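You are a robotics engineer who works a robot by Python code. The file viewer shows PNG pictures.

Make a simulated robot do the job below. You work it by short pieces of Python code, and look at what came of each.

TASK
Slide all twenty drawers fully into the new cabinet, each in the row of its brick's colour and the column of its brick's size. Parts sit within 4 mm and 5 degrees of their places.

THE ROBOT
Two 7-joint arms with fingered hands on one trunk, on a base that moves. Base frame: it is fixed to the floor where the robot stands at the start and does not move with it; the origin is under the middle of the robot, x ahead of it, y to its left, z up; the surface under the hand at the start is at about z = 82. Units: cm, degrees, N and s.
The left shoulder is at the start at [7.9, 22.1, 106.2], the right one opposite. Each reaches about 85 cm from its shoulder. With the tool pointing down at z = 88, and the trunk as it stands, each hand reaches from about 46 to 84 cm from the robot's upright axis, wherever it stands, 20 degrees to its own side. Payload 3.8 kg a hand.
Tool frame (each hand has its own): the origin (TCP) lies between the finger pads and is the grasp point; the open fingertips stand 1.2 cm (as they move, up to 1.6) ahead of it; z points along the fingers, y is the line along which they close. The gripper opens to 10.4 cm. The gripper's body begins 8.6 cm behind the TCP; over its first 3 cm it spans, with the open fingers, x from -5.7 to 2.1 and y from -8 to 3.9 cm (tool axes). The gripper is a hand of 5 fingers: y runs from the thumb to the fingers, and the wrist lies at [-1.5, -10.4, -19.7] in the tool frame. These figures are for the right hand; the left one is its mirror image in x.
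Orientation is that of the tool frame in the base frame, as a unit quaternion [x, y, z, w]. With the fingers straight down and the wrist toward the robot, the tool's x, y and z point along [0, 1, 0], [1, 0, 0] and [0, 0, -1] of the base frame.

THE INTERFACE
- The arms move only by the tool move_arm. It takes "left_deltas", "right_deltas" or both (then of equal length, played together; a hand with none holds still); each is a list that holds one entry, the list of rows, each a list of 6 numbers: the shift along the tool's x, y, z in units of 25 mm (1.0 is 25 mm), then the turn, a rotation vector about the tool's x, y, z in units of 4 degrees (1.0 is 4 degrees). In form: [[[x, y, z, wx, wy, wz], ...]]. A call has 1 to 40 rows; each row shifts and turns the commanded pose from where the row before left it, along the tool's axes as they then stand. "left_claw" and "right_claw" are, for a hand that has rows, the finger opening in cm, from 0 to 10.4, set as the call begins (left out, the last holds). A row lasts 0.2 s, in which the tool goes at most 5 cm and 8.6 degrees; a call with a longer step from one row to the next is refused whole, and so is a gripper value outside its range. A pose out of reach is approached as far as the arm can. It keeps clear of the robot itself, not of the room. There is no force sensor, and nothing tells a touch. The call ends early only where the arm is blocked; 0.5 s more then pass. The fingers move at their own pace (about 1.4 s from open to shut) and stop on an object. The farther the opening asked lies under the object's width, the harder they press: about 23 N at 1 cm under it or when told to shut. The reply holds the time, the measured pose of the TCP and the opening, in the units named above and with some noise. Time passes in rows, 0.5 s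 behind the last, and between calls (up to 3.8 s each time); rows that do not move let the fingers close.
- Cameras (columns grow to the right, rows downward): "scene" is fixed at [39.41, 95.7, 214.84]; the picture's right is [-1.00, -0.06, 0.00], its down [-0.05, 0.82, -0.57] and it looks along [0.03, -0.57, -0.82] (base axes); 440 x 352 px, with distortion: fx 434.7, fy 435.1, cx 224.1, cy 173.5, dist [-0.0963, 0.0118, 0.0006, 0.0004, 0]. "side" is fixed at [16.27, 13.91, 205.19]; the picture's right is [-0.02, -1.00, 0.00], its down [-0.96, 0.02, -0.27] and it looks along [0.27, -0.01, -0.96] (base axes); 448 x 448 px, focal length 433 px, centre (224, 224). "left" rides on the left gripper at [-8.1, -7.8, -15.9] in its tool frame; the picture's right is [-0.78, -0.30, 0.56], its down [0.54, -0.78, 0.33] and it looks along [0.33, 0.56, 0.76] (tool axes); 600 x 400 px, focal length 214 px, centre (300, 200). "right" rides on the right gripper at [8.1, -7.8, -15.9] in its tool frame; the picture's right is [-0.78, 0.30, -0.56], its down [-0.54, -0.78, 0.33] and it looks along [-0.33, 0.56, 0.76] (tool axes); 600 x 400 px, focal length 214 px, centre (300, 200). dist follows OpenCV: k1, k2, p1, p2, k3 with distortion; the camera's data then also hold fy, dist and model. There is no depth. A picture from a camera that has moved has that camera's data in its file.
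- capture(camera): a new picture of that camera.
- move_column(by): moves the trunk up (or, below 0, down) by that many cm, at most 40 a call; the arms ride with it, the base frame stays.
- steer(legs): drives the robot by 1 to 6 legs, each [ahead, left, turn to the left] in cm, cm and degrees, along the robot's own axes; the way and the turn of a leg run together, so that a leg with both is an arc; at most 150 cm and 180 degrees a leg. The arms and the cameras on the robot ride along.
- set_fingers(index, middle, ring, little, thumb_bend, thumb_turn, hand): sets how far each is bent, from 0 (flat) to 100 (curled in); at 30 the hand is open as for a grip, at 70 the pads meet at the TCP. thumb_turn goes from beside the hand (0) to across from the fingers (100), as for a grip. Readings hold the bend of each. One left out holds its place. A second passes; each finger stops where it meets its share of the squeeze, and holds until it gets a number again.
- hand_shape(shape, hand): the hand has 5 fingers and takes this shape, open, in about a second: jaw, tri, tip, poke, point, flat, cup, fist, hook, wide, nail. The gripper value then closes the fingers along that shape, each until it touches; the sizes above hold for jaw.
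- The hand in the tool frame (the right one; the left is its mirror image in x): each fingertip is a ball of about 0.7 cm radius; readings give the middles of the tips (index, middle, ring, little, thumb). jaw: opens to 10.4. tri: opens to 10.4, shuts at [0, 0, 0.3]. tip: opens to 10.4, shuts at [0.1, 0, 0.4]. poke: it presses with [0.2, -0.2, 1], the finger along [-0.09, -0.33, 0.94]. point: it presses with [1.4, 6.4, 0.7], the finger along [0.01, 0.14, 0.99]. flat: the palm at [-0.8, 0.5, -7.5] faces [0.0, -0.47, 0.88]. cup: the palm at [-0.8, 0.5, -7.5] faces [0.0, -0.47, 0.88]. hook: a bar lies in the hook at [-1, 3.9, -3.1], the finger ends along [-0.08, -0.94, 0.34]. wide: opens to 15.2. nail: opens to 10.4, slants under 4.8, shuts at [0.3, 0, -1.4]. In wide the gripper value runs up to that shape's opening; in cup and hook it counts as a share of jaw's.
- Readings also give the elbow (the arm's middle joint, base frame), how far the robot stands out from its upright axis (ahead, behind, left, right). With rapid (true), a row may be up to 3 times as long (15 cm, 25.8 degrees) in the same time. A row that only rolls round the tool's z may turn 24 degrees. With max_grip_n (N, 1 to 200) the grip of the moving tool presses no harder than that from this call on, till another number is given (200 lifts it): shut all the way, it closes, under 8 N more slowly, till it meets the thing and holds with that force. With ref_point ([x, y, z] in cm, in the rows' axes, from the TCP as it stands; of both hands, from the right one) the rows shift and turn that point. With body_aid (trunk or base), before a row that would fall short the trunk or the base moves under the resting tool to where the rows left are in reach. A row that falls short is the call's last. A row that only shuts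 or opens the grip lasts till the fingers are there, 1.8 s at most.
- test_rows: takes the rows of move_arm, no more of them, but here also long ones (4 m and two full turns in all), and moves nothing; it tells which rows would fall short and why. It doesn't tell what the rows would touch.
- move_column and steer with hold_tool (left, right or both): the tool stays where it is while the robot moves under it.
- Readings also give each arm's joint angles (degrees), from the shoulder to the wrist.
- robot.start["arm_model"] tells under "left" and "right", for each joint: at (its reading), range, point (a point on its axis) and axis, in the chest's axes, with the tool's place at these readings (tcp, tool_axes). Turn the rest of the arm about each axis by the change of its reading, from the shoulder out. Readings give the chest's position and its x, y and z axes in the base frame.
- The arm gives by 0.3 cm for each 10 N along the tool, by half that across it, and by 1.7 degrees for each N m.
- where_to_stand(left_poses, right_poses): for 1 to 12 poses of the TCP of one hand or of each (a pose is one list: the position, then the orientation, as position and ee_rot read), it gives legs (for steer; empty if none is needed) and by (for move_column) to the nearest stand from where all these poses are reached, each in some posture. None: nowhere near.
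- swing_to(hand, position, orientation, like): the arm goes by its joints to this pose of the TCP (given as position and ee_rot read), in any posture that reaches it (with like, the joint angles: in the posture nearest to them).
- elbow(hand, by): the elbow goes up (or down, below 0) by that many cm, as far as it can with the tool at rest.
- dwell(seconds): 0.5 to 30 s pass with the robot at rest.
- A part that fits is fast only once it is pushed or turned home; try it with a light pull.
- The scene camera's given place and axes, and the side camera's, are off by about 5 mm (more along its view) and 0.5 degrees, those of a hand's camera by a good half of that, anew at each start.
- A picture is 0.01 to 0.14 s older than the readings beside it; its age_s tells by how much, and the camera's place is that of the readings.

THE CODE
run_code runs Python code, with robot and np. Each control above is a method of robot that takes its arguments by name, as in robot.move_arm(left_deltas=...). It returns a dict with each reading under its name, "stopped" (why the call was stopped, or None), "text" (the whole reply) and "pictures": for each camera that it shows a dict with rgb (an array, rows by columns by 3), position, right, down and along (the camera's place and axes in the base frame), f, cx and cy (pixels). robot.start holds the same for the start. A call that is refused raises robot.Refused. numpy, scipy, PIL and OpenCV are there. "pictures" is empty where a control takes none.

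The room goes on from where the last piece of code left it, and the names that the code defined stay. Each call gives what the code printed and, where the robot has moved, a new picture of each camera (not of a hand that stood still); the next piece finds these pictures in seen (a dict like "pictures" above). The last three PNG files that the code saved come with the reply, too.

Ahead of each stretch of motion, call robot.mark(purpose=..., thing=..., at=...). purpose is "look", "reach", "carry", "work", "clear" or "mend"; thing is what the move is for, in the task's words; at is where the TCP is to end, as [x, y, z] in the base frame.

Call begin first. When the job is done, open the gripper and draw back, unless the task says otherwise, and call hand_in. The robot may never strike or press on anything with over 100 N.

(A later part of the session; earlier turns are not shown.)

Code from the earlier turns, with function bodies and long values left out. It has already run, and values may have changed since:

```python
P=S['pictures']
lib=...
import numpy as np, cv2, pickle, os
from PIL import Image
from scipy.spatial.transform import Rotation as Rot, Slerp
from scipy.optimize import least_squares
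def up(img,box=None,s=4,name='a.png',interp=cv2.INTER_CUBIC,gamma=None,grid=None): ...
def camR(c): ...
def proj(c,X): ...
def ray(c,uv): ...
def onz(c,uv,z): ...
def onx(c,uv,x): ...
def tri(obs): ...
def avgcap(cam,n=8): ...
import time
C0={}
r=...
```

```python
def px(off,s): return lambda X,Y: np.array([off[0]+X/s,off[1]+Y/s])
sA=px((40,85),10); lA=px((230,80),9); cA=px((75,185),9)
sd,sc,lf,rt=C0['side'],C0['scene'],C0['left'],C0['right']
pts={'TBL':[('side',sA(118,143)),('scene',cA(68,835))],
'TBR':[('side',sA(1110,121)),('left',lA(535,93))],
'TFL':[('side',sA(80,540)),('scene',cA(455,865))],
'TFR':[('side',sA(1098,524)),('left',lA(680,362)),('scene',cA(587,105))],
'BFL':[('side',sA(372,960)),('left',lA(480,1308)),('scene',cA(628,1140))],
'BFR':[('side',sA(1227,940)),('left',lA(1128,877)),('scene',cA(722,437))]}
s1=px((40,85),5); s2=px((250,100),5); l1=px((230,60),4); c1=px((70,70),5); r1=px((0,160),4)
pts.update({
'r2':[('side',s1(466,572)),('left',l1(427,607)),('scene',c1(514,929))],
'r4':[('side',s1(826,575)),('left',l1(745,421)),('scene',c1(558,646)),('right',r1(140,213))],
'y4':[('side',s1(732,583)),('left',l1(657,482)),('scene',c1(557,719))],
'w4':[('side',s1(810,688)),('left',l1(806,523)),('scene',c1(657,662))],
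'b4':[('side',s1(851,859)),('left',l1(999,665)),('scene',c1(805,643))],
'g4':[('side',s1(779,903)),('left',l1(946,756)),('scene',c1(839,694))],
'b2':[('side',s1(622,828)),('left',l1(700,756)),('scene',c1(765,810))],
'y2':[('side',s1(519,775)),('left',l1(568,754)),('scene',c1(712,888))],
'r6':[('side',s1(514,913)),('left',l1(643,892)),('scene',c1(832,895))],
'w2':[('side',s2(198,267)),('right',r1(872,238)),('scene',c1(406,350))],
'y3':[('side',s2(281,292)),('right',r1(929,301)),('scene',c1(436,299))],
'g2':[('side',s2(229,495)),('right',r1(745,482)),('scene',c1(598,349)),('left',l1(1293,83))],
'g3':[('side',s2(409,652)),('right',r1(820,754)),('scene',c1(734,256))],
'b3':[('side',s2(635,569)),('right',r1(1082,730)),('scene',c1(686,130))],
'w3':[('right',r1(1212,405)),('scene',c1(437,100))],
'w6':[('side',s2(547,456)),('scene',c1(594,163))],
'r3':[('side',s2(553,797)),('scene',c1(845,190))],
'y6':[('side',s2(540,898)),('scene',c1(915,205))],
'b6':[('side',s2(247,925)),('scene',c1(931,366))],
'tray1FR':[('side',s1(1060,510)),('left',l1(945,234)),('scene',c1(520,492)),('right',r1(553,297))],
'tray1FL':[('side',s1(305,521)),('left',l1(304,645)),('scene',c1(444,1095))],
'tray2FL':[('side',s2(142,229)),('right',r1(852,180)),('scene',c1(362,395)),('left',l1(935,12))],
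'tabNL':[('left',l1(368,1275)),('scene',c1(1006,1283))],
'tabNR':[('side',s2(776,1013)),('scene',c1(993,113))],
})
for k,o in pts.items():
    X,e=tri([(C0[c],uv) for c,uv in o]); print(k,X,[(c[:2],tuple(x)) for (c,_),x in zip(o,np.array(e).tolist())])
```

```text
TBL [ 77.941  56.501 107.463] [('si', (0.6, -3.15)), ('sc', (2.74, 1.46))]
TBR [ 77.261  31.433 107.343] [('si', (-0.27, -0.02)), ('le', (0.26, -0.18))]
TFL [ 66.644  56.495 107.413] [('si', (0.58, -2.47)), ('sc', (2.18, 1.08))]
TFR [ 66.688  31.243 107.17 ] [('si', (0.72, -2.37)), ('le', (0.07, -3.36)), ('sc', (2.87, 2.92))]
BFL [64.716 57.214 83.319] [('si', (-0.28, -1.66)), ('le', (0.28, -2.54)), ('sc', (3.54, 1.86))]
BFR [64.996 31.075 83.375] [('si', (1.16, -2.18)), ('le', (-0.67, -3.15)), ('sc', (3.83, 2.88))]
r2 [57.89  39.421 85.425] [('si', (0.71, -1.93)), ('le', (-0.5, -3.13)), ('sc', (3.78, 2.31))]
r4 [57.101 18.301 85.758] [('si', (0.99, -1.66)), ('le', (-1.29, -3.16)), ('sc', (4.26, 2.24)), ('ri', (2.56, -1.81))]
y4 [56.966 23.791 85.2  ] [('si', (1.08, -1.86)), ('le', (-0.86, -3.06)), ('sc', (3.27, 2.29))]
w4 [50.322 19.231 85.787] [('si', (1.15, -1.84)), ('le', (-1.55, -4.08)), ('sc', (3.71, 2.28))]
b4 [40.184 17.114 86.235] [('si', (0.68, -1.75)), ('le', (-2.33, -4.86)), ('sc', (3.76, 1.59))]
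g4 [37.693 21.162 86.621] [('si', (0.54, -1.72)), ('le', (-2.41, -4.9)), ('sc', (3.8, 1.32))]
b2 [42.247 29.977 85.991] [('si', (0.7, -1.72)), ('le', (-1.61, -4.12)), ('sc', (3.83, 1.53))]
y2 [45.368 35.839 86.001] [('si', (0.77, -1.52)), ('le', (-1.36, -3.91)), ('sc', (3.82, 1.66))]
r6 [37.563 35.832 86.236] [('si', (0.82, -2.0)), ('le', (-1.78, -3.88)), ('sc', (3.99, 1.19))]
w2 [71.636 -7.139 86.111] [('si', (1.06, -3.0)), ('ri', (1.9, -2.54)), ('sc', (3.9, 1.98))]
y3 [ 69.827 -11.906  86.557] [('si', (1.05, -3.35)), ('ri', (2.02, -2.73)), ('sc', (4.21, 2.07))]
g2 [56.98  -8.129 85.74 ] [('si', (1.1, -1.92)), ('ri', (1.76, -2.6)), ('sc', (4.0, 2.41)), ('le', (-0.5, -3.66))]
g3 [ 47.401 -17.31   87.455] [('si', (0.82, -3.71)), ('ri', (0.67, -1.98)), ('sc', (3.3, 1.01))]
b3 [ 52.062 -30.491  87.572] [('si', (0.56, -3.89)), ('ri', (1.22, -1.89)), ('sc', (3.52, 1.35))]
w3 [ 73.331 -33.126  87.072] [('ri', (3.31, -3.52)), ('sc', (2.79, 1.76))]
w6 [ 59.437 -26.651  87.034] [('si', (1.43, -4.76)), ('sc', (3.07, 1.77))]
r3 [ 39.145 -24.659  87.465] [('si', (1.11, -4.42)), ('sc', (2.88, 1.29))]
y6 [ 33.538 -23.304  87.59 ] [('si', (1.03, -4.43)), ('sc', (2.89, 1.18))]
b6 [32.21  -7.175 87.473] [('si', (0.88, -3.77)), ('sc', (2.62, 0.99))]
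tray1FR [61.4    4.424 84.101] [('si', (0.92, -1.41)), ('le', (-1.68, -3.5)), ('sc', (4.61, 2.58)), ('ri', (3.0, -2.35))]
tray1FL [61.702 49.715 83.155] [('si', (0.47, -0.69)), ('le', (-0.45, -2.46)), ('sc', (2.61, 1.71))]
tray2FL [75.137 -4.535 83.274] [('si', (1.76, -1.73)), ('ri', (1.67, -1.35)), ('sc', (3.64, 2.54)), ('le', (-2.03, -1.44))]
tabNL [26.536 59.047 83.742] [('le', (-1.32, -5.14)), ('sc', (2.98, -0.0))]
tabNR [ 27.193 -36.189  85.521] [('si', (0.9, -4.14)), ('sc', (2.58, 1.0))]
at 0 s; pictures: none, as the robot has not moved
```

```python
def corr(c,d):
    c2=dict(c); R=camR(c); c2['position']=np.asarray(c['position'])+R@d[:3]; c2['R']=R@Rot.from_rotvec(np.radians(d[3:6])).as_matrix(); return c2
cams=['side','scene','left','right']
sig={'side':[.5,.5,.9,.5,.5,.5],'scene':[.5,.5,.9,.5,.5,.5],'left':[.28,.28,.4,.28,.28,.28],'right':[.28,.28,.4,.28,.28,.28]}
names=list(pts); X0=np.array([tri([(C0[c],uv) for c,uv in pts[k]])[0] for k in names])
bricks=[k for k in names if len(k)==2]
def res(p):
    D=p[:24].reshape(4,6); X=p[24:].reshape(-1,3); cc={c:corr(C0[c],D[i]) for i,c in enumerate(cams)}
    r=[(D[i]/sig[c]) for i,c in enumerate(cams)]
    for k,x in zip(names,X):
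        for c,uv in pts[k]: r.append((proj(cc[c],x)-uv)/0.5)
    for grp,s in((bricks,.15),(['TBL','TBR','TFL','TFR'],.03),(['BFL','BFR'],.1),(['tray1FR','tray1FL','tray2FL'],.15),(['tabNL','tabNR'],.1)):
        z=np.array([X[names.index(k),2] for k in grp]); r.append((z-z.mean())/s)
    return np.concatenate(r)
s=least_squares(res,np.r_[np.zeros(24),X0.ravel()],loss='soft_l1')
D=s.x[:24].reshape(4,6); print(D, s.cost)
XX=dict(zip(names,s.x[24:].reshape(-1,3)))
CC={c:corr(C0[c],D[i]) for i,c in enumerate(cams)}
for k in names: print(k,XX[k],[np.round(proj(CC[c],XX[k])-uv,1).tolist() for c,uv in pts[k]])
print('skirting',onz(CC['side'],(20,212),0),onz(CC['side'],(20,203),10))
up(C0['left']['rgb'],(440,150,600,300),9,'a.png')
up(C0['right']['rgb'],(120,240,310,400),8,'b.png')
up(C0['scene']['rgb'],(140,80,270,160),11,'c.png',gamma=.8)
```

```text
[[-0.012  0.203 -0.975  0.033  0.079 -0.225]
 [ 0.129 -0.062  0.344 -0.489  0.624 -0.088]
 [-0.061 -0.087  0.077  0.024 -0.019  0.003]
 [-0.047  0.006  0.1   -0.01   0.045  0.013]] 20.20389790233724
TBL [ 77.026  56.923 107.397] [[0.1, 0.0], [-0.0, 0.1]]
TBR [ 77.328  31.511 107.396] [[-0.0, -0.1], [0.1, 0.1]]
TFL [ 65.745  56.935 107.394] [[-0.2, 0.4], [-0.3, -0.3]]
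TFR [ 65.845  31.529 107.394] [[-0.2, 0.2], [0.0, -0.2], [-0.1, -0.0]]
BFL [64.079 57.524 83.25 ] [[-0.7, -0.3], [0.4, 0.1], [0.0, -0.2]]
BFR [64.302 31.387 83.267] [[0.2, -0.2], [-0.0, -0.1], [0.4, 0.5]]
r2 [57.294 39.723 85.202] [[-0.0, -0.3], [0.2, -0.0], [0.2, 0.2]]
r4 [56.778 18.472 85.165] [[0.2, -0.3], [-0.2, -0.1], [0.0, 0.1], [-0.1, 0.3]]
y4 [56.298 24.085 85.172] [[-0.1, -0.1], [0.0, 0.2], [-0.1, -0.3]]
w4 [49.779 19.442 85.208] [[0.1, 0.0], [-0.0, -0.1], [0.1, 0.2]]
b4 [39.647 17.179 85.178] [[-0.0, 0.1], [-0.1, -0.1], [0.1, -0.1]]
g4 [37.166 21.224 85.212] [[0.1, 0.1], [-0.0, -0.1], [0.1, 0.2]]
b2 [41.721 30.228 85.175] [[-0.0, -0.2], [0.0, 0.0], [0.2, -0.0]]
y2 [44.863 36.152 85.216] [[0.1, -0.0], [0.0, -0.1], [0.1, 0.2]]
r6 [37.048 36.141 85.187] [[0.2, -0.6], [-0.0, 0.2], [0.2, 0.1]]
w2 [71.223 -7.166 85.16 ] [[-0.0, 0.0], [-0.1, -0.0], [0.0, -0.2]]
y3 [ 69.504 -12.086  85.199] [[-0.1, -0.1], [0.2, -0.0], [0.3, 0.2]]
g2 [56.64  -8.075 85.147] [[-0.4, -0.1], [-0.1, -0.8], [-0.2, -0.2], [0.7, 0.2]]
g3 [ 46.909 -18.015  85.161] [[0.0, -0.1], [-0.1, 0.1], [-0.3, -0.1]]
b3 [ 51.676 -31.623  85.169] [[-0.0, 0.0], [-0.1, 0.0], [-0.2, -0.3]]
w3 [ 72.666 -33.56   85.209] [[0.1, 0.1], [-0.1, 0.3]]
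w6 [ 58.758 -27.196  85.198] [[0.1, -0.1], [0.1, 0.2]]
r3 [ 38.266 -25.484  85.194] [[0.0, -0.0], [0.0, 0.1]]
y6 [ 32.561 -24.186  85.194] [[0.1, -0.1], [0.1, 0.1]]
b6 [31.247 -7.682 85.22 ] [[0.1, 0.1], [-0.2, 0.2]]
tray1FR [60.965  4.533 83.49 ] [[-0.2, 0.6], [-0.2, -0.0], [0.7, 0.2], [0.6, -0.1]]
tray1FL [60.993 49.925 83.34 ] [[-0.1, 0.7], [-0.3, 0.1], [-0.7, -1.1]]
tray2FL [74.522 -4.363 83.383] [[0.7, 0.4], [-0.3, 0.0], [-0.2, -1.0], [-0.4, 0.0]]
tabNL [25.694 59.779 82.715] [[-0.0, -0.0], [0.1, 0.0]]
tabNR [ 26.126 -37.599  82.712] [[-0.1, 0.2], [-0.3, -0.1]]
skirting [ 80.593 113.885   0.   ] [ 81.937 109.526  10.   ]
at 0 s; pictures: a.png, b.png, c.png
```

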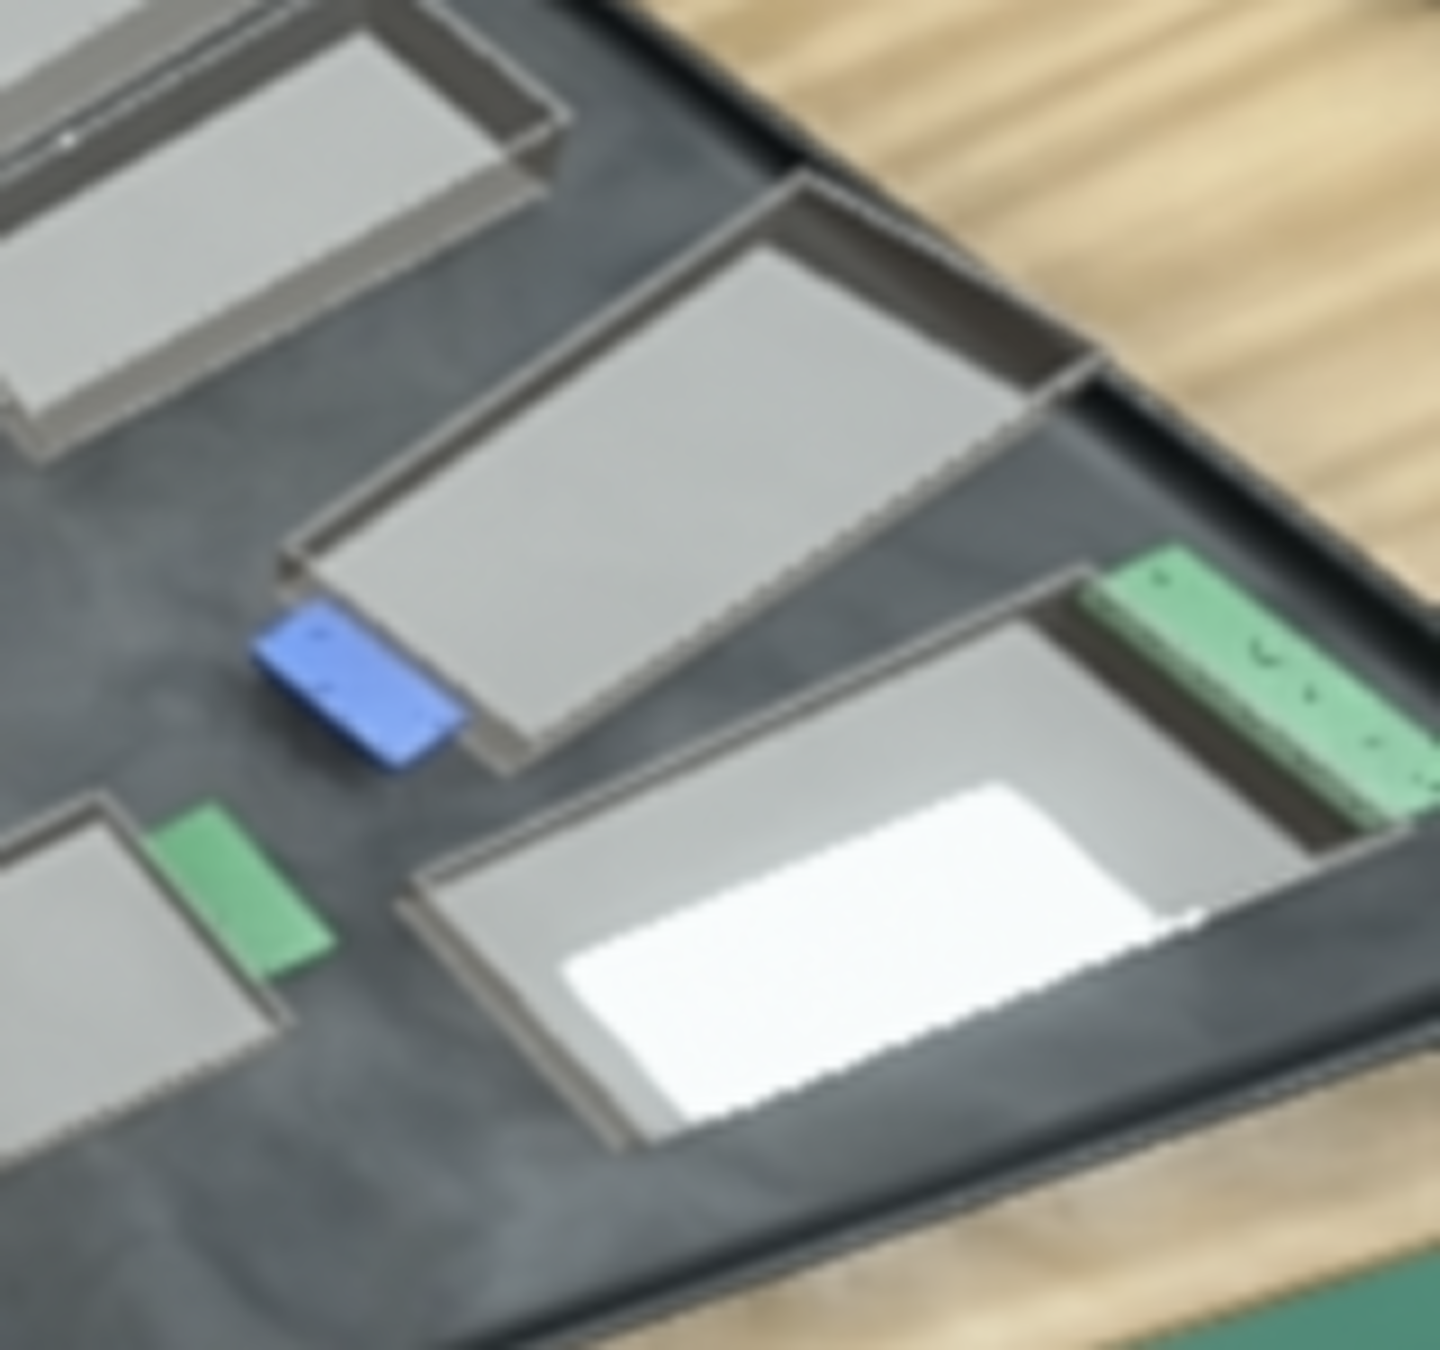

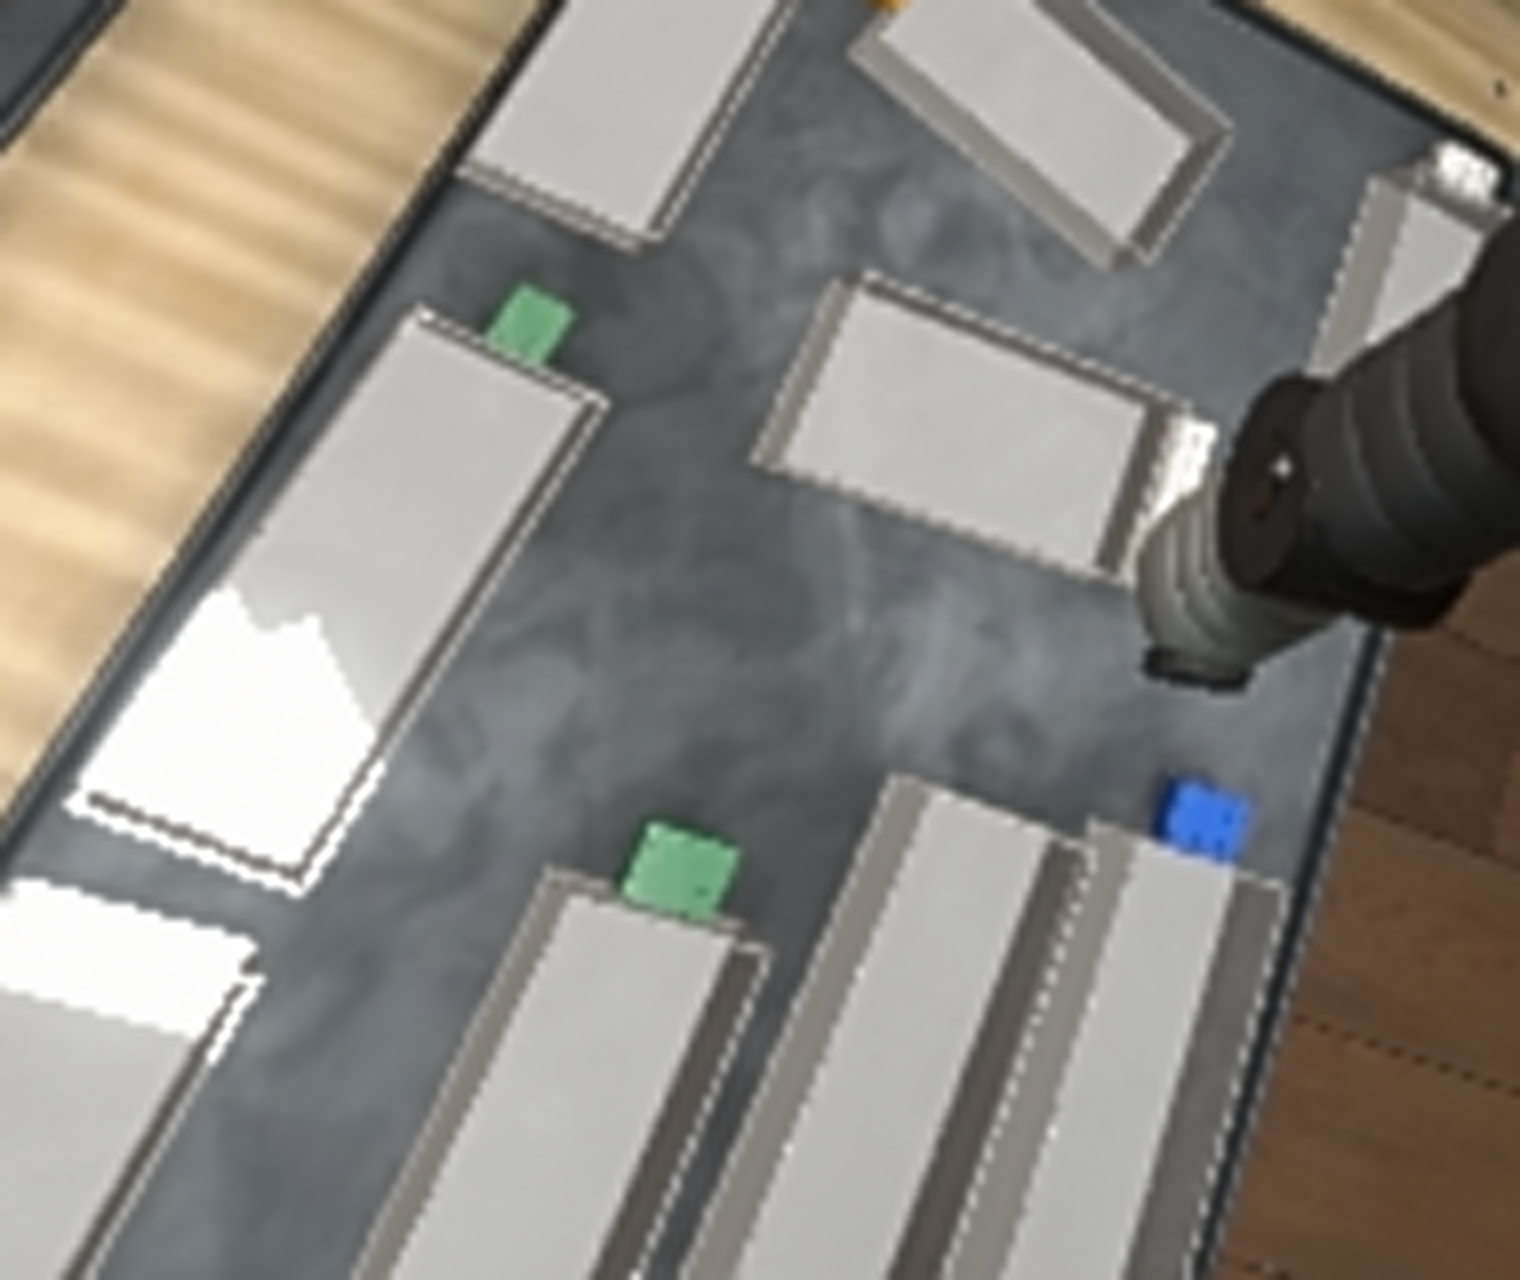

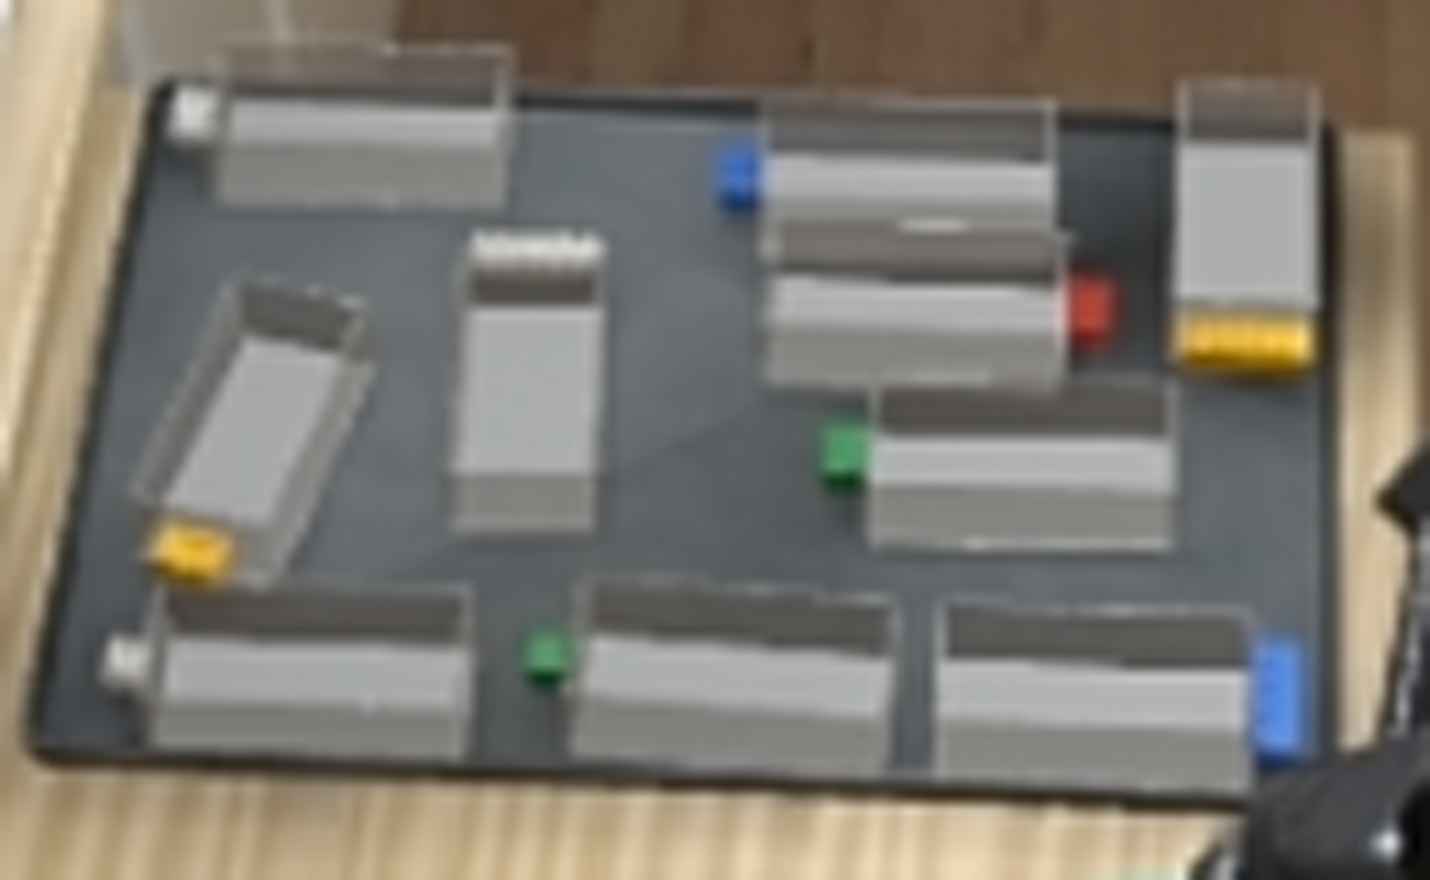

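```python
import shutil, importlib
print([ (t,shutil.which(t)) for t in('gcc','cc','clang','g++')], os.cpu_count())
for m in('numba','matplotlib','skimage','sklearn'):
    print(m, importlib.util.find_spec(m) is not None)
import scipy; print(scipy.__version__, cv2.__version__, np.__version__)
rB=px((120,240),8); cB=px((140,80),11); lB=px((440,150),9)
q={'w6 top rear +x':[('right',rB(862,272)),('scene',cB(463,472)),('side',s2(345,424))],
'w6 top rear -x':[('right',rB(778,470)),('scene',cB(598,474)),('side',s2(355,497))],
'w6 bot rear -x':[('right',rB(750,462)),('scene',cB(595,530)),('side',s2(345,520))],
'w6 bot rear +x':[('right',rB(832,280)),('scene',cB(452,530))],
'g3 top front +y':[('right',rB(567,893)),('scene',cB(866,483))],
'g3 top front -y':[('right',rB(771,948)),('scene',cB(872,385)),('side',s2(466,662))],
'g3 bot front +y':[('right',rB(545,870)),('scene',cB(868,547))],
'g2 top front -y':[('right',rB(610,402)),('scene',cB(583,578)),('side',s2(277,506))],
'g2 top rear -y':[('right',rB(298,893)),('scene',cB(897,597)),('side',s2(283,688))],
'b4 top rear +x':[('left',lB(803,168)),('side',s1(1046,776))],
'b4 top rear -x':[('left',lB(1112,355)),('side',s1(1063,862))],
'b4 top front +x':[('left',lB(280,552)),('side',s1(860,812))],
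'b4 bot front -x':[('left',lB(507,775)),('side',s1(877,908))],
}
for k,o in q.items():
    X,e=tri([(CC[c],uv) for c,uv in o]); print(k,X,np.array(e).tolist())
```

```text
[('gcc', None), ('cc', None), ('clang', None), ('g++', None)] 2
numba False
matplotlib False
skimage False
sklearn False
1.16.1 4.12.0 2.3.5
w6 top rear +x [ 60.421 -15.012  86.673] [[-0.9, 1.48], [-0.81, -0.11], [0.07, -0.13]]
w6 top rear -x [ 55.553 -15.236  86.782] [[-0.55, -0.35], [-0.55, -0.36], [0.17, 0.86]]
w6 bot rear -x [ 55.632 -15.411  83.267] [[-0.25, 0.29], [-0.02, 0.09], [0.16, -0.23]]
w6 bot rear +x [ 60.791 -15.164  83.266] [[-0.08, 0.15], [-0.09, -0.01]]
g3 top front +y [ 45.927 -15.423  86.507] [[-0.07, 0.32], [-0.12, 0.03]]
g3 top front -y [ 46.052 -21.017  85.514] [[0.51, 0.04], [-0.14, -0.09], [-0.42, 0.32]]
g3 bot front +y [ 45.837 -15.549  82.889] [[-0.03, 0.13], [-0.05, 0.01]]
g2 top front -y [ 55.503 -10.761  86.229] [[-0.12, 0.03], [-0.07, -0.02], [0.06, 0.05]]
g2 top rear -y [ 44.536 -10.159  86.65 ] [[0.5, 0.82], [-0.11, 0.07], [-0.43, -0.12]]
b4 top rear +x [44.104  6.061 86.687] [[0.64, 0.51], [-0.04, -0.42]]
b4 top rear -x [39.127  5.219 86.222] [[0.09, 0.1], [0.0, -0.07]]
b4 top front +x [42.421 16.641 85.462] [[0.36, 0.4], [-0.01, -0.31]]
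b4 bot front -x [37.352 15.757 82.566] [[0.16, 0.33], [0.05, -0.21]]
at 0 s; pictures: none, as the robot has not moved
```

```python
lib2 = r'''
def T_(p,R=None):
    T=np.eye(4); T[:3,3]=p
    if R is not None: T[:3,:3]=R
    return T
def Rz(a): return Rot.from_euler('z',a,degrees=True).as_matrix()
def Ry(a): return Rot.from_euler('y',a,degrees=True).as_matrix()
def Rx(a): return Rot.from_euler('x',a,degrees=True).as_matrix()
def inv(T):
    o=np.eye(4); o[:3,:3]=T[:3,:3].T; o[:3,3]=-T[:3,:3].T@T[:3,3]; return o
def ex(d): return T_(d[:3],Rot.from_rotvec(np.radians(d[3:6])).as_matrix())
def lg(T): return np.r_[T[:3,3],np.degrees(Rot.from_matrix(T[:3,:3]).as_rotvec())]
def ap(T,X): return np.asarray(X,float)@T[:3,:3].T+T[:3,3]
def ypr(T): return np.r_[T[:3,3],Rot.from_matrix(T[:3,:3]).as_euler('ZYX',degrees=True)]
def camT(c): return T_(c['position'],c['R'] if 'R' in c else camR(c))
def withT(c,T):
    c2=dict(c); c2['position']=T[:3,3].copy(); c2['R']=T[:3,:3].copy(); return c2
def pk(c,Y):
    z=np.maximum(Y[...,2],1e-3); x=Y[...,0]/z; y=Y[...,1]/z
    if 'dist' in c:
        k1,k2,p1,p2,k3=c['dist']; r2=x*x+y*y; d=1+k1*r2+k2*r2**2
        x,y=x*d+2*p1*x*y+p2*(r2+2*x*x), y*d+p1*(r2+2*y*y)+2*p2*x*y
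    return np.stack([c['f']*x+c['cx'],c.get('fy',c['f'])*y+c['cy']],-1)
def unk(c,u,v):
    x=(u-c['cx'])/c['f']; y=(v-c['cy'])/c.get('fy',c['f'])
    if 'dist' in c:
        k1,k2,p1,p2,k3=c['dist']; x0,y0=x,y
        for i in range(5):
            r2=x*x+y*y; d=1+k1*r2+k2*r2**2
            x,y=(x0-2*p1*x*y-p2*(r2+2*x*x))/d,(y0-p1*(r2+2*y*y)-2*p2*x*y)/d
    return x,y
CORN=np.array([[i,j,k] for i in(0,1) for j in(0,1) for k in(0,1)],float)
def drawer_boxes(dm,n):
    L,W,H,t,zb,hb,db=dm; w=n*0.4-0.01
    # face ids: order -x,+x,-y,+y,-z,+z
    return [((t,-W/2+t,0),(L-t,W/2-t,t),(1,1,1,1,2,1)),
     ((0,-W/2,0),(t,W/2,H),(3,4,5,6,2,7)),
     ((L-t,-W/2,0),(L,W/2,H),(8,9,5,6,2,7)),
     ((t,-W/2,0),(L-t,-W/2+t,H),(5,5,5,10,2,7)),
     ((t,W/2-t,0),(L-t,W/2,H),(6,6,11,6,2,7)),
     ((-db,-w,zb),(0,w,zb+hb),(12,12,13,14,15,16))]
class View:
    def __init__(s,c,roi,ss=3):
        s.c=c; s.roi=roi; s.ss=ss; x0,y0,x1,y1=roi; s.w=x1-x0; s.h=y1-y0
        j=np.arange(s.w*ss); i=np.arange(s.h*ss); J,I=np.meshgrid(j,i)
        u=x0+(J+((I%ss)+.5)/ss)/ss; v=y0+(I+((ss-1-J%ss)+.5)/ss)/ss
        x,y=unk(c,u,v); s.d=np.stack([x,y,np.ones_like(x)],0).astype(np.float32)
        U,V=np.meshgrid(x0+np.arange(s.w)+.5,y0+np.arange(s.h)+.5); x,y=unk(c,U,V); s.dp=np.stack([x,y,np.ones_like(x)],-1)
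        s.img=np.asarray(c['rgb'],np.float32)[y0:y1,x0:x1]
    def cast(s,Tco,boxes,ids=None,dep=None):
        Toc=inv(Tco); o=Toc[:3,3]; ss=s.ss
        D=np.tensordot(Toc[:3,:3].astype(np.float32),s.d,1); D[np.abs(D)<1e-7]=1e-7; iD=1/D
        if ids is None: ids=np.zeros(D.shape[1:],np.int16); dep=np.full(D.shape[1:],1e4,np.float32)
        for lo,hi,fid in boxes:
            lo=np.array(lo,float);hi=np.array(hi,float)
            Y=ap(Tco,lo+CORN*(hi-lo))
            if Y[:,2].max()<1: continue
            if Y[:,2].min()<1: sl=(slice(None),slice(None))
            else:
                uv=(pk(s.c,Y)-s.roi[:2])*ss; a=np.maximum(np.floor(uv.min(0)).astype(int)-2,0); b=np.ceil(uv.max(0)).astype(int)+2
                if b[0]<=0 or b[1]<=0 or a[0]>=s.w*ss or a[1]>=s.h*ss: continue
                sl=(slice(a[1],b[1]),slice(a[0],b[0]))
            tn=None
            for k in range(3):
                e=iD[k][sl]; t1=np.float32(lo[k]-o[k])*e; t2=np.float32(hi[k]-o[k])*e
                n_=np.minimum(t1,t2); f_=np.maximum(t1,t2); fi=fid[2*k] if o[k]<lo[k] else fid[2*k+1]
                if tn is None: tn=n_; tf=f_; f=np.full(n_.shape,fi,np.int16)
                else:
                    f[n_>tn]=fi; tn=np.maximum(tn,n_); tf=np.minimum(tf,f_)
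            m=(tn<=tf)&(tn>0)&(tn<dep[sl]); dep[sl][m]=tn[m]; ids[sl][m]=f[m]
        return ids,dep
    def cover(s,ids,sig,faces=None):
        if faces is None: faces=[int(f) for f in np.nonzero(np.bincount(ids.ravel()))[0]]
        if 0 not in faces: faces=[0]+faces
        return faces,np.stack([gb(cv2.resize((ids==f).astype(np.float32),(s.w,s.h),interpolation=cv2.INTER_AREA),sig) for f in faces],-1)
def gb(a,s): return cv2.GaussianBlur(a,(0,0),s,borderType=cv2.BORDER_REPLICATE) if s>0.2 else a
def roi_of(c,Tco,boxes,m=7):
    P=np.concatenate([np.array(lo)+CORN*(np.array(hi)-np.array(lo)) for lo,hi,_ in boxes]); Y=ap(Tco,P)
    if Y[:,2].min()<2: return None
    uv=pk(c,Y); H,W=c['rgb'].shape[:2]
    r=(max(int(uv[:,0].min())-m,0),max(int(uv[:,1].min())-m,0),min(int(uv[:,0].max())+m+1,W),min(int(uv[:,1].max())+m+1,H))
    return r if r[2]-r[0]>2*m+4 and r[3]-r[1]>2*m+4 else None
def linearize(V,Tco,boxes,psf,extra=0,mask=None,alt=None,occ=None,loc=2.5,ign=()):
    """normal equations for a right-multiplied change (cm,deg) of the object pose (+ alt box sets)"""
    ids,dep=V.cast(Tco,boxes); sig=np.hypot(psf,extra); faces,Cv=V.cover(ids,sig)
    I=gb(V.img,extra); ok=np.ones((V.h,V.w),np.float32)
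    if mask is not None:
        x0,y0,x1,y1=V.roi; ok*=(gb(mask[y0:y1,x0:x1].astype(np.float32),max(sig,.5))<0.03)
    if occ:
        i2=np.zeros_like(ids); d2=dep.copy()
        for To,bo in occ: V.cast(To,bo,i2,d2)
        oc=cv2.resize(((i2>0)&(ids>0)).astype(np.float32),(V.w,V.h),interpolation=cv2.INTER_AREA); ok*=(gb(oc,max(sig,.8))<0.03)
    for f in ign:
        if f in faces: ok*=Cv[...,faces.index(f)]<0.05
    pure=(Cv[...,0]>0.97)*ok+1e-6; sb=1.2+sig
    B=gb(I*pure[...,None],sb)/gb(pure,sb)[...,None]
    use=(Cv[...,0]<0.98)&(ok>0)
    if use.sum()<30: return None
    A=Cv[use][:,1:]; y=(I-B*Cv[...,:1])[use]; w=np.ones(len(A)); prior=(A.T@I[use])/(A.sum(0)[:,None]+1e-6)
    for it in range(3):
        col=np.linalg.solve((A.T*w)@A+.3*np.eye(A.shape[1]),(A.T*w)@y+.3*prior); e=np.linalg.norm(y-A@col,axis=1); w=1/(1+(e/18)**2)
    F=[B]
    for k in range(1,len(faces)):
        pu=(Cv[...,k]>0.9)*ok
        if pu.sum()>6:
            r0=(I-B*Cv[...,:1]-Cv[...,1:]@col).astype(np.float32); pu=pu.astype(np.float32)
            F.append(col[k-1]+gb(r0*pu[...,None],loc+sig)/(gb(pu,loc+sig)[...,None]+0.03))
        else: F.append(np.broadcast_to(col[k-1],I.shape))
    F=np.stack(F,2).astype(np.float32); M=np.einsum('hwk,hwkc->hwc',Cv,F); r=I-M
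    gx=np.einsum('hwk,hwkc->hwc',np.gradient(Cv,axis=1),F); gy=np.einsum('hwk,hwkc->hwc',np.gradient(Cv,axis=0),F)
    g2=(gx**2+gy**2).sum(-1); k=2*int(1.5+sig)+1
    dm_=cv2.erode(dep.reshape(V.h,V.ss,V.w,V.ss).min((1,3)),np.ones((k,k),np.uint8))
    sel=(g2>4)&(ok>0)&(dm_<1e3)
    if sel.sum()<20: return None
    Y=V.dp[sel]*dm_[sel][:,None]; Xo=ap(inv(Tco),Y); uv=pk(V.c,Y); J=[]
    for i in range(6):
        d=np.zeros(6); d[i]=0.01; fl=(pk(V.c,ap(Tco@ex(d),Xo))-uv)/0.01
        J.append(-(gx[sel]*fl[:,:1]+gy[sel]*fl[:,1:]))
    for bp,bm,h in (alt or []):
        _,Cp=V.cover(V.cast(Tco,bp)[0],sig,faces); _,Cm=V.cover(V.cast(Tco,bm)[0],sig,faces)
        J.append(np.einsum('nk,nkc->nc',(Cp-Cm)[sel],F[sel])/(2*h))
    J=np.stack(J,-1); e2=gb((r**2).sum(-1),1.0+sig)[sel]; gg=gb(g2,1.0+sig)[sel]
    s2=8.**2+gg*(0.25+extra*.5)**2; w=1/s2/(1+e2/s2)**2/(1+6*sig**2)
    H=np.einsum('n,nci,ncj->ij',w,J,J); g=np.einsum('n,nci,nc->i',w,J,r[sel])
    return dict(H=H,g=g,rms=float(np.sqrt(np.median(e2))),n=int(sel.sum()),M=M,I=I,ok=ok,cost=float(np.mean(np.log1p(e2/s2))))
def box_edges(boxes):
    E=[]
    for lo,hi,_ in boxes:
        P=np.array(lo)+CORN*(np.array(hi)-np.array(lo))
        for a in range(8):
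            for b in range(a+1,8):
                if np.abs(CORN[a]-CORN[b]).sum()==1: E.append((P[a],P[b]))
    return E
def overlay(c,objs,box=None,s=4,name='a.png',gamma=None):
    H,W=c['rgb'].shape[:2]; box=box or (0,0,W,H); im=up(c['rgb'],box,s,None,gamma=gamma)
    V=View(c,box,int(s)); 
    U,Vv=np.meshgrid(box[0]+(np.arange(V.w*V.ss)+.5)/V.ss,box[1]+(np.arange(V.h*V.ss)+.5)/V.ss); x,y=unk(c,U,Vv); V.d=np.stack([x,y,np.ones_like(x)],0).astype(np.float32)
    ids=dep=None; Ti=inv(camT(c))
    for k,(T,b) in enumerate(objs): ids,dep=V.cast(Ti@T,[(lo,hi,[f+100*k for f in fi]) for lo,hi,fi in b],ids,dep)
    e=np.zeros(ids.shape,bool); e[:,1:]|=ids[:,1:]!=ids[:,:-1]; e[1:]|=ids[1:]!=ids[:-1]
    im[e]=(0.35*im[e]+0.65*np.array([255,0,255])).astype(np.uint8)
    if name: Image.fromarray(im).save(name)
    return im
'''
open('lib2.py','w').write(lib2); exec(lib2)
DM=np.array([11.1,5.2,3.5,0.15,1.35,0.96,1.58]); ZT=83.0
rear={'r2':s1(668,560),'r4':s1(1028,572),'y4':s1(728,783),'w4':s1(1016,686),'b4':s1(1054,822),'g4':s1(567,911),'b2':s1(622,630),'w2':s2(208,456),'y3':s2(474,328),'g2':s2(232,695),'g3':s2(432,857),'b3':s2(665,768),'w3':s2(653,428),'w6':s2(345,468),'r3':s2(537,596),'y6':s2(755,895),'b6':s2(237,720),'g6':s1(822,970)}
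XX['g6']=onz(CC['side'],s1(1033,961),85.2)
DR={}
for k in bricks+['g6']:
    b=XX[k]
    e=onz(CC['side'],rear[k],85) if k in rear else onz(CC['scene'],c1(708,1068) if k=='y2' else c1(824,1068),85)
    a=np.degrees(np.arctan2(*(e-b)[1::-1])); R=Rz(a); p=b+R[:,0]*0.8; p[2]=ZT; DR[k]=T_(p,R); print(k,ypr(DR[k]),np.linalg.norm((e-b)[:2]))
objs=lambda:[(DR[k],drawer_boxes(DM,int(k[1]))) for k in DR]
overlay(CC['side'],objs(),(90,140,410,305),5,'a.png'); overlay(CC['left'],objs(),(310,0,600,340),4,'b.png');
```

```text
r2 [ 57.33   38.923  83.    -87.445   0.      0.   ] 11.87747626314024
r4 [ 56.776  17.672  83.    -90.118   0.      0.   ] 11.858600909204235
y4 [ 55.498  24.093  83.    179.403   0.      0.   ] 12.048742552514403
w4 [ 49.779  18.642  83.    -89.997   0.      0.   ] 11.92660289621225
b4 [ 39.784  16.391  83.    -80.093   0.      0.   ] 11.78657085022271
g4 [37.153 22.024 83.    90.934  0.     0.   ] 12.021610230109482
b2 [42.521 30.246 83.     1.236  0.     0.   ] 11.818515448846354
y2 [44.829 36.951 83.    92.436  0.     0.   ] 11.977890821069115
r6 [37.058 36.941 83.    89.337  0.     0.   ] 11.577455731995155
w2 [ 70.423  -7.162  83.    179.736   0.      0.   ] 12.11302258572842
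y3 [  69.338  -12.869   83.    -101.987    0.       0.   ] 11.815106870789231
g2 [ 55.841  -8.047  83.    177.993   0.      0.   ] 12.1224145917606
g3 [  46.109  -18.038   83.    -178.331    0.       0.   ] 11.944240713347229
b3 [  50.877  -31.655   83.    -177.703    0.       0.   ] 11.817242050600086
w3 [  71.866  -33.571   83.    -179.18     0.       0.   ] 12.191077782305534
w6 [ 58.723 -26.396  83.     92.497   0.      0.   ] 12.02101147551197
r3 [ 39.065 -25.505  83.     -1.489   0.      0.   ] 11.915886952125682
y6 [ 32.559 -24.986  83.    -90.095   0.      0.   ] 12.138890508013123
b6 [32.047 -7.694 83.    -0.802  0.     0.   ] 11.802368998493575
g6 [33.676  7.818 83.    91.412  0.     0.   ] 11.841941384349122
at 0 s; pictures: a.png, b.png
```

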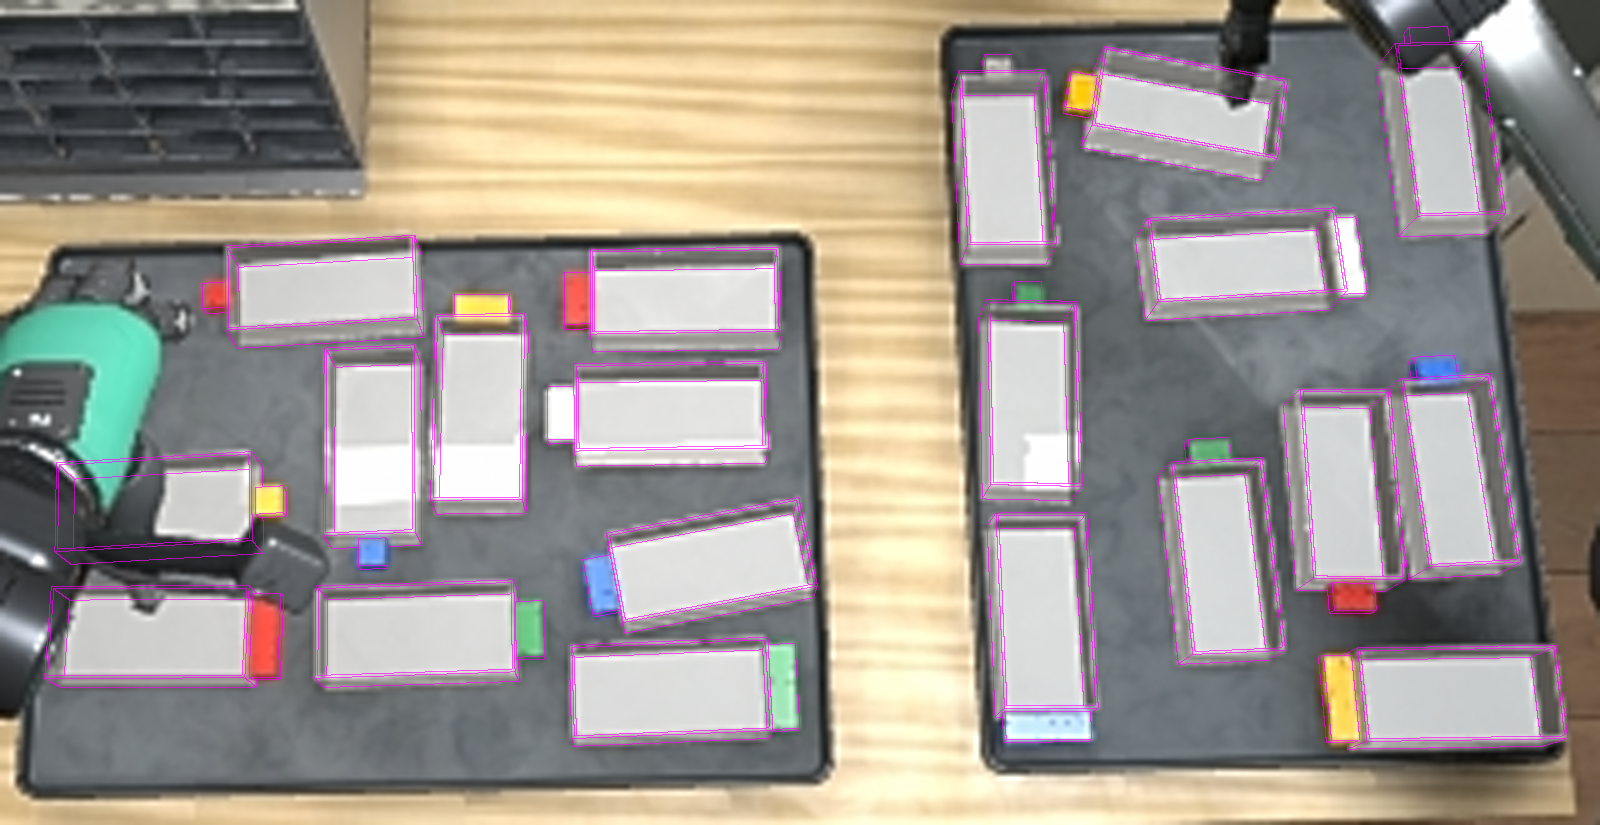

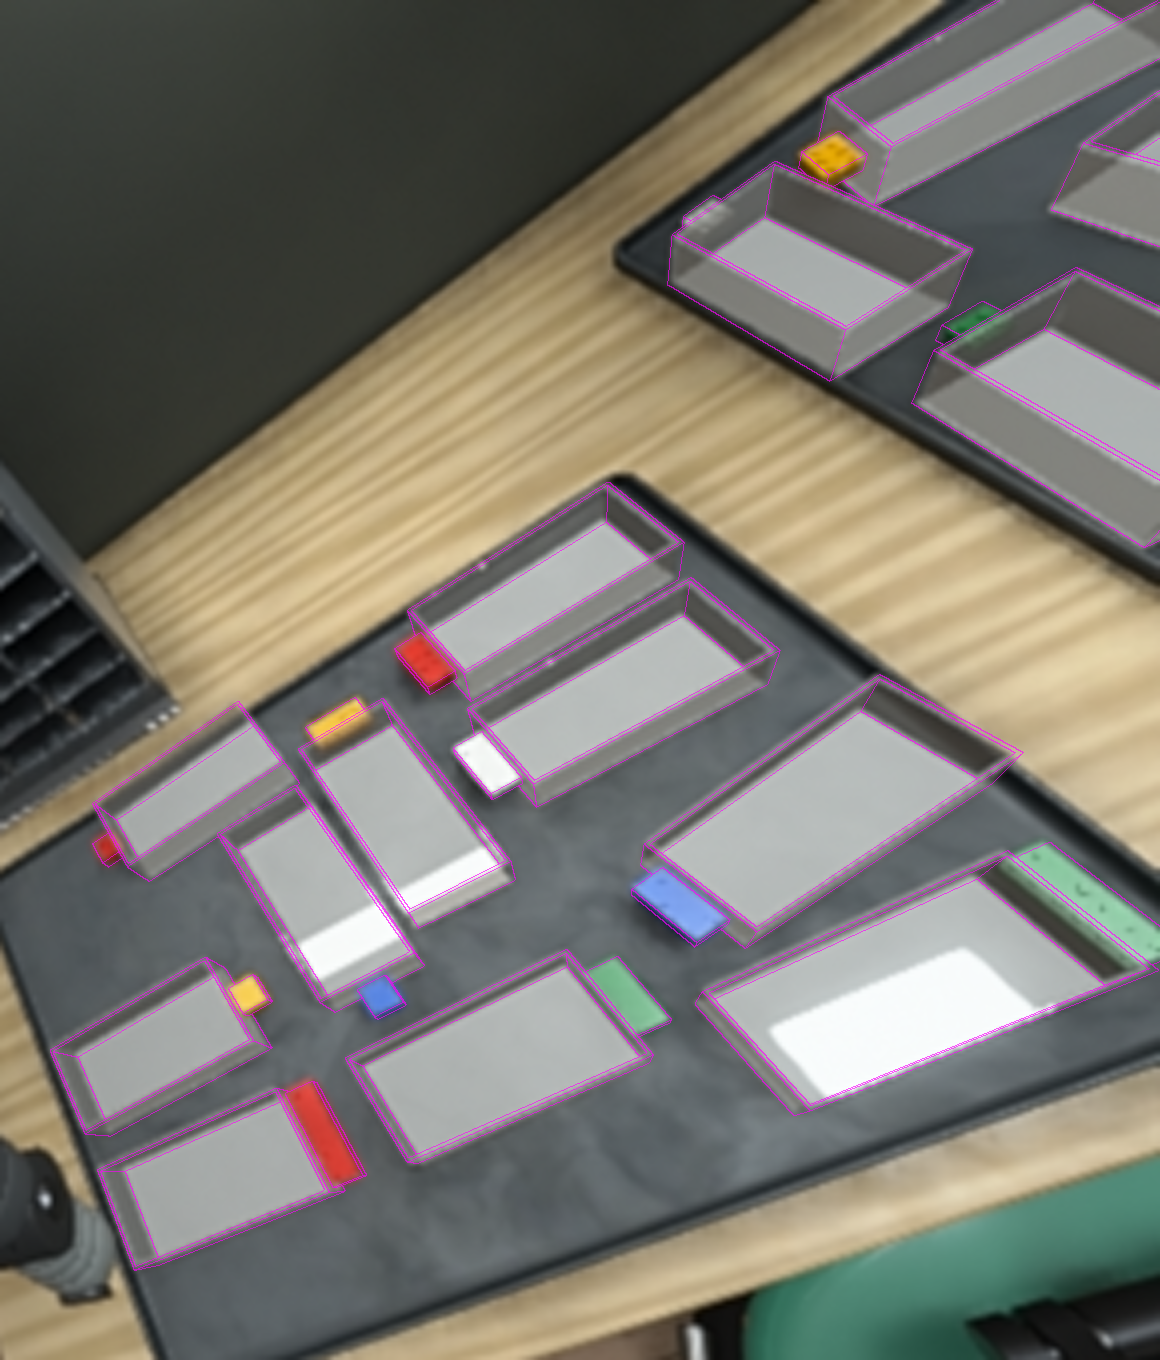

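```python
for nm,ps in {'right':[(680,362),(735,445),(805,528),(880,612),(942,690),(998,757),(1040,815),(1100,850)],'d34':[(545,598),(630,665),(712,740),(785,805),(850,862),(895,905)],'d23':[(365,740),(455,805),(545,865),(748,1015)]}.items():
    print(nm); print(np.array([onx(CC['left'],lA(*p),65.82) for p in ps]))
for nm,ps in {'d12':[(443,592),(478,645),(520,705),(560,762),(598,818),(628,862)],'d23':[(668,590),(690,638),(725,700),(758,757),(790,812),(820,860)],'d34':[(885,583),(908,636),(935,697),(960,752),(985,808),(1005,855)],'labels':[(185,618),(240,683),(288,742),(335,798),(383,848)],'hdr':[(178,548),(210,590),(1088,532),(1098,572)]}.items():
    print(nm); print(np.array([onx(CC['side'],sA(*p),65.8) for p in ps]))
# rectified front of the cabinet
def rect(c,x,yr,zr,s=40):
    Y,Z=np.meshgrid(np.arange(yr[1],yr[0],-1/s),np.arange(zr[1],zr[0],-1/s)); uv=proj(c,np.stack([np.full_like(Y,x),Y,Z],-1))-.5
    return cv2.remap(np.asarray(c['rgb'],np.float32),uv[...,0].astype(np.float32),uv[...,1].astype(np.float32),cv2.INTER_CUBIC)
up(np.hstack([rect(CC['left'],65.8,(30,58),(82,109),30),rect(CC['side'],65.8,(30,58),(82,109),30)]),None,1,'a.png',gamma=.7);
```

```text
right
[[ 65.82   31.558 107.376]
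 [ 65.82   31.848 104.664]
 [ 65.82   31.911 101.352]
 [ 65.82   31.906  97.487]
 [ 65.82   32.05   93.611]
 [ 65.82   32.133  89.807]
 [ 65.82   32.353  86.336]
 [ 65.82   31.718  83.009]]
d34
[[ 65.82   37.418 104.701]
 [ 65.82   37.265 101.355]
 [ 65.82   37.309  97.443]
 [ 65.82   37.315  93.582]
 [ 65.82   37.301  89.78 ]
 [ 65.82   37.374  86.748]]
d23
[[ 65.82   43.086 104.812]
 [ 65.82   43.125 101.276]
 [ 65.82   43.046  97.466]
 [ 65.82   43.246  86.36 ]]
d12
[[ 65.8    48.787 104.312]
 [ 65.8    48.834 101.166]
 [ 65.8    48.827  97.389]
 [ 65.8    48.817  93.571]
 [ 65.8    48.844  89.582]
 [ 65.8    48.862  86.266]]
d23
[[ 65.8    43.031 104.252]
 [ 65.8    43.185 101.414]
 [ 65.8    43.218  97.53 ]
 [ 65.8    43.228  93.726]
 [ 65.8    43.233  89.825]
 [ 65.8    43.177  86.214]]
d34
[[ 65.8    37.409 104.484]
 [ 65.8    37.46  101.356]
 [ 65.8    37.509  97.538]
 [ 65.8    37.537  93.877]
 [ 65.8    37.58   89.919]
 [ 65.8    37.648  86.4  ]]
labels
[[ 65.8    55.876 103.009]
 [ 65.8    55.857  99.029]
 [ 65.8    55.89   95.175]
 [ 65.8    55.884  91.281]
 [ 65.8    55.702  87.586]]
hdr
[[ 65.8    54.603 106.973]
 [ 65.8    54.654 104.606]
 [ 65.8    31.759 107.178]
 [ 65.8    31.871 104.946]]
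<string>:12: RuntimeWarning: invalid value encountered in power
<string>:14: RuntimeWarning: invalid value encountered in cast
at 0 s; pictures: a.png
```

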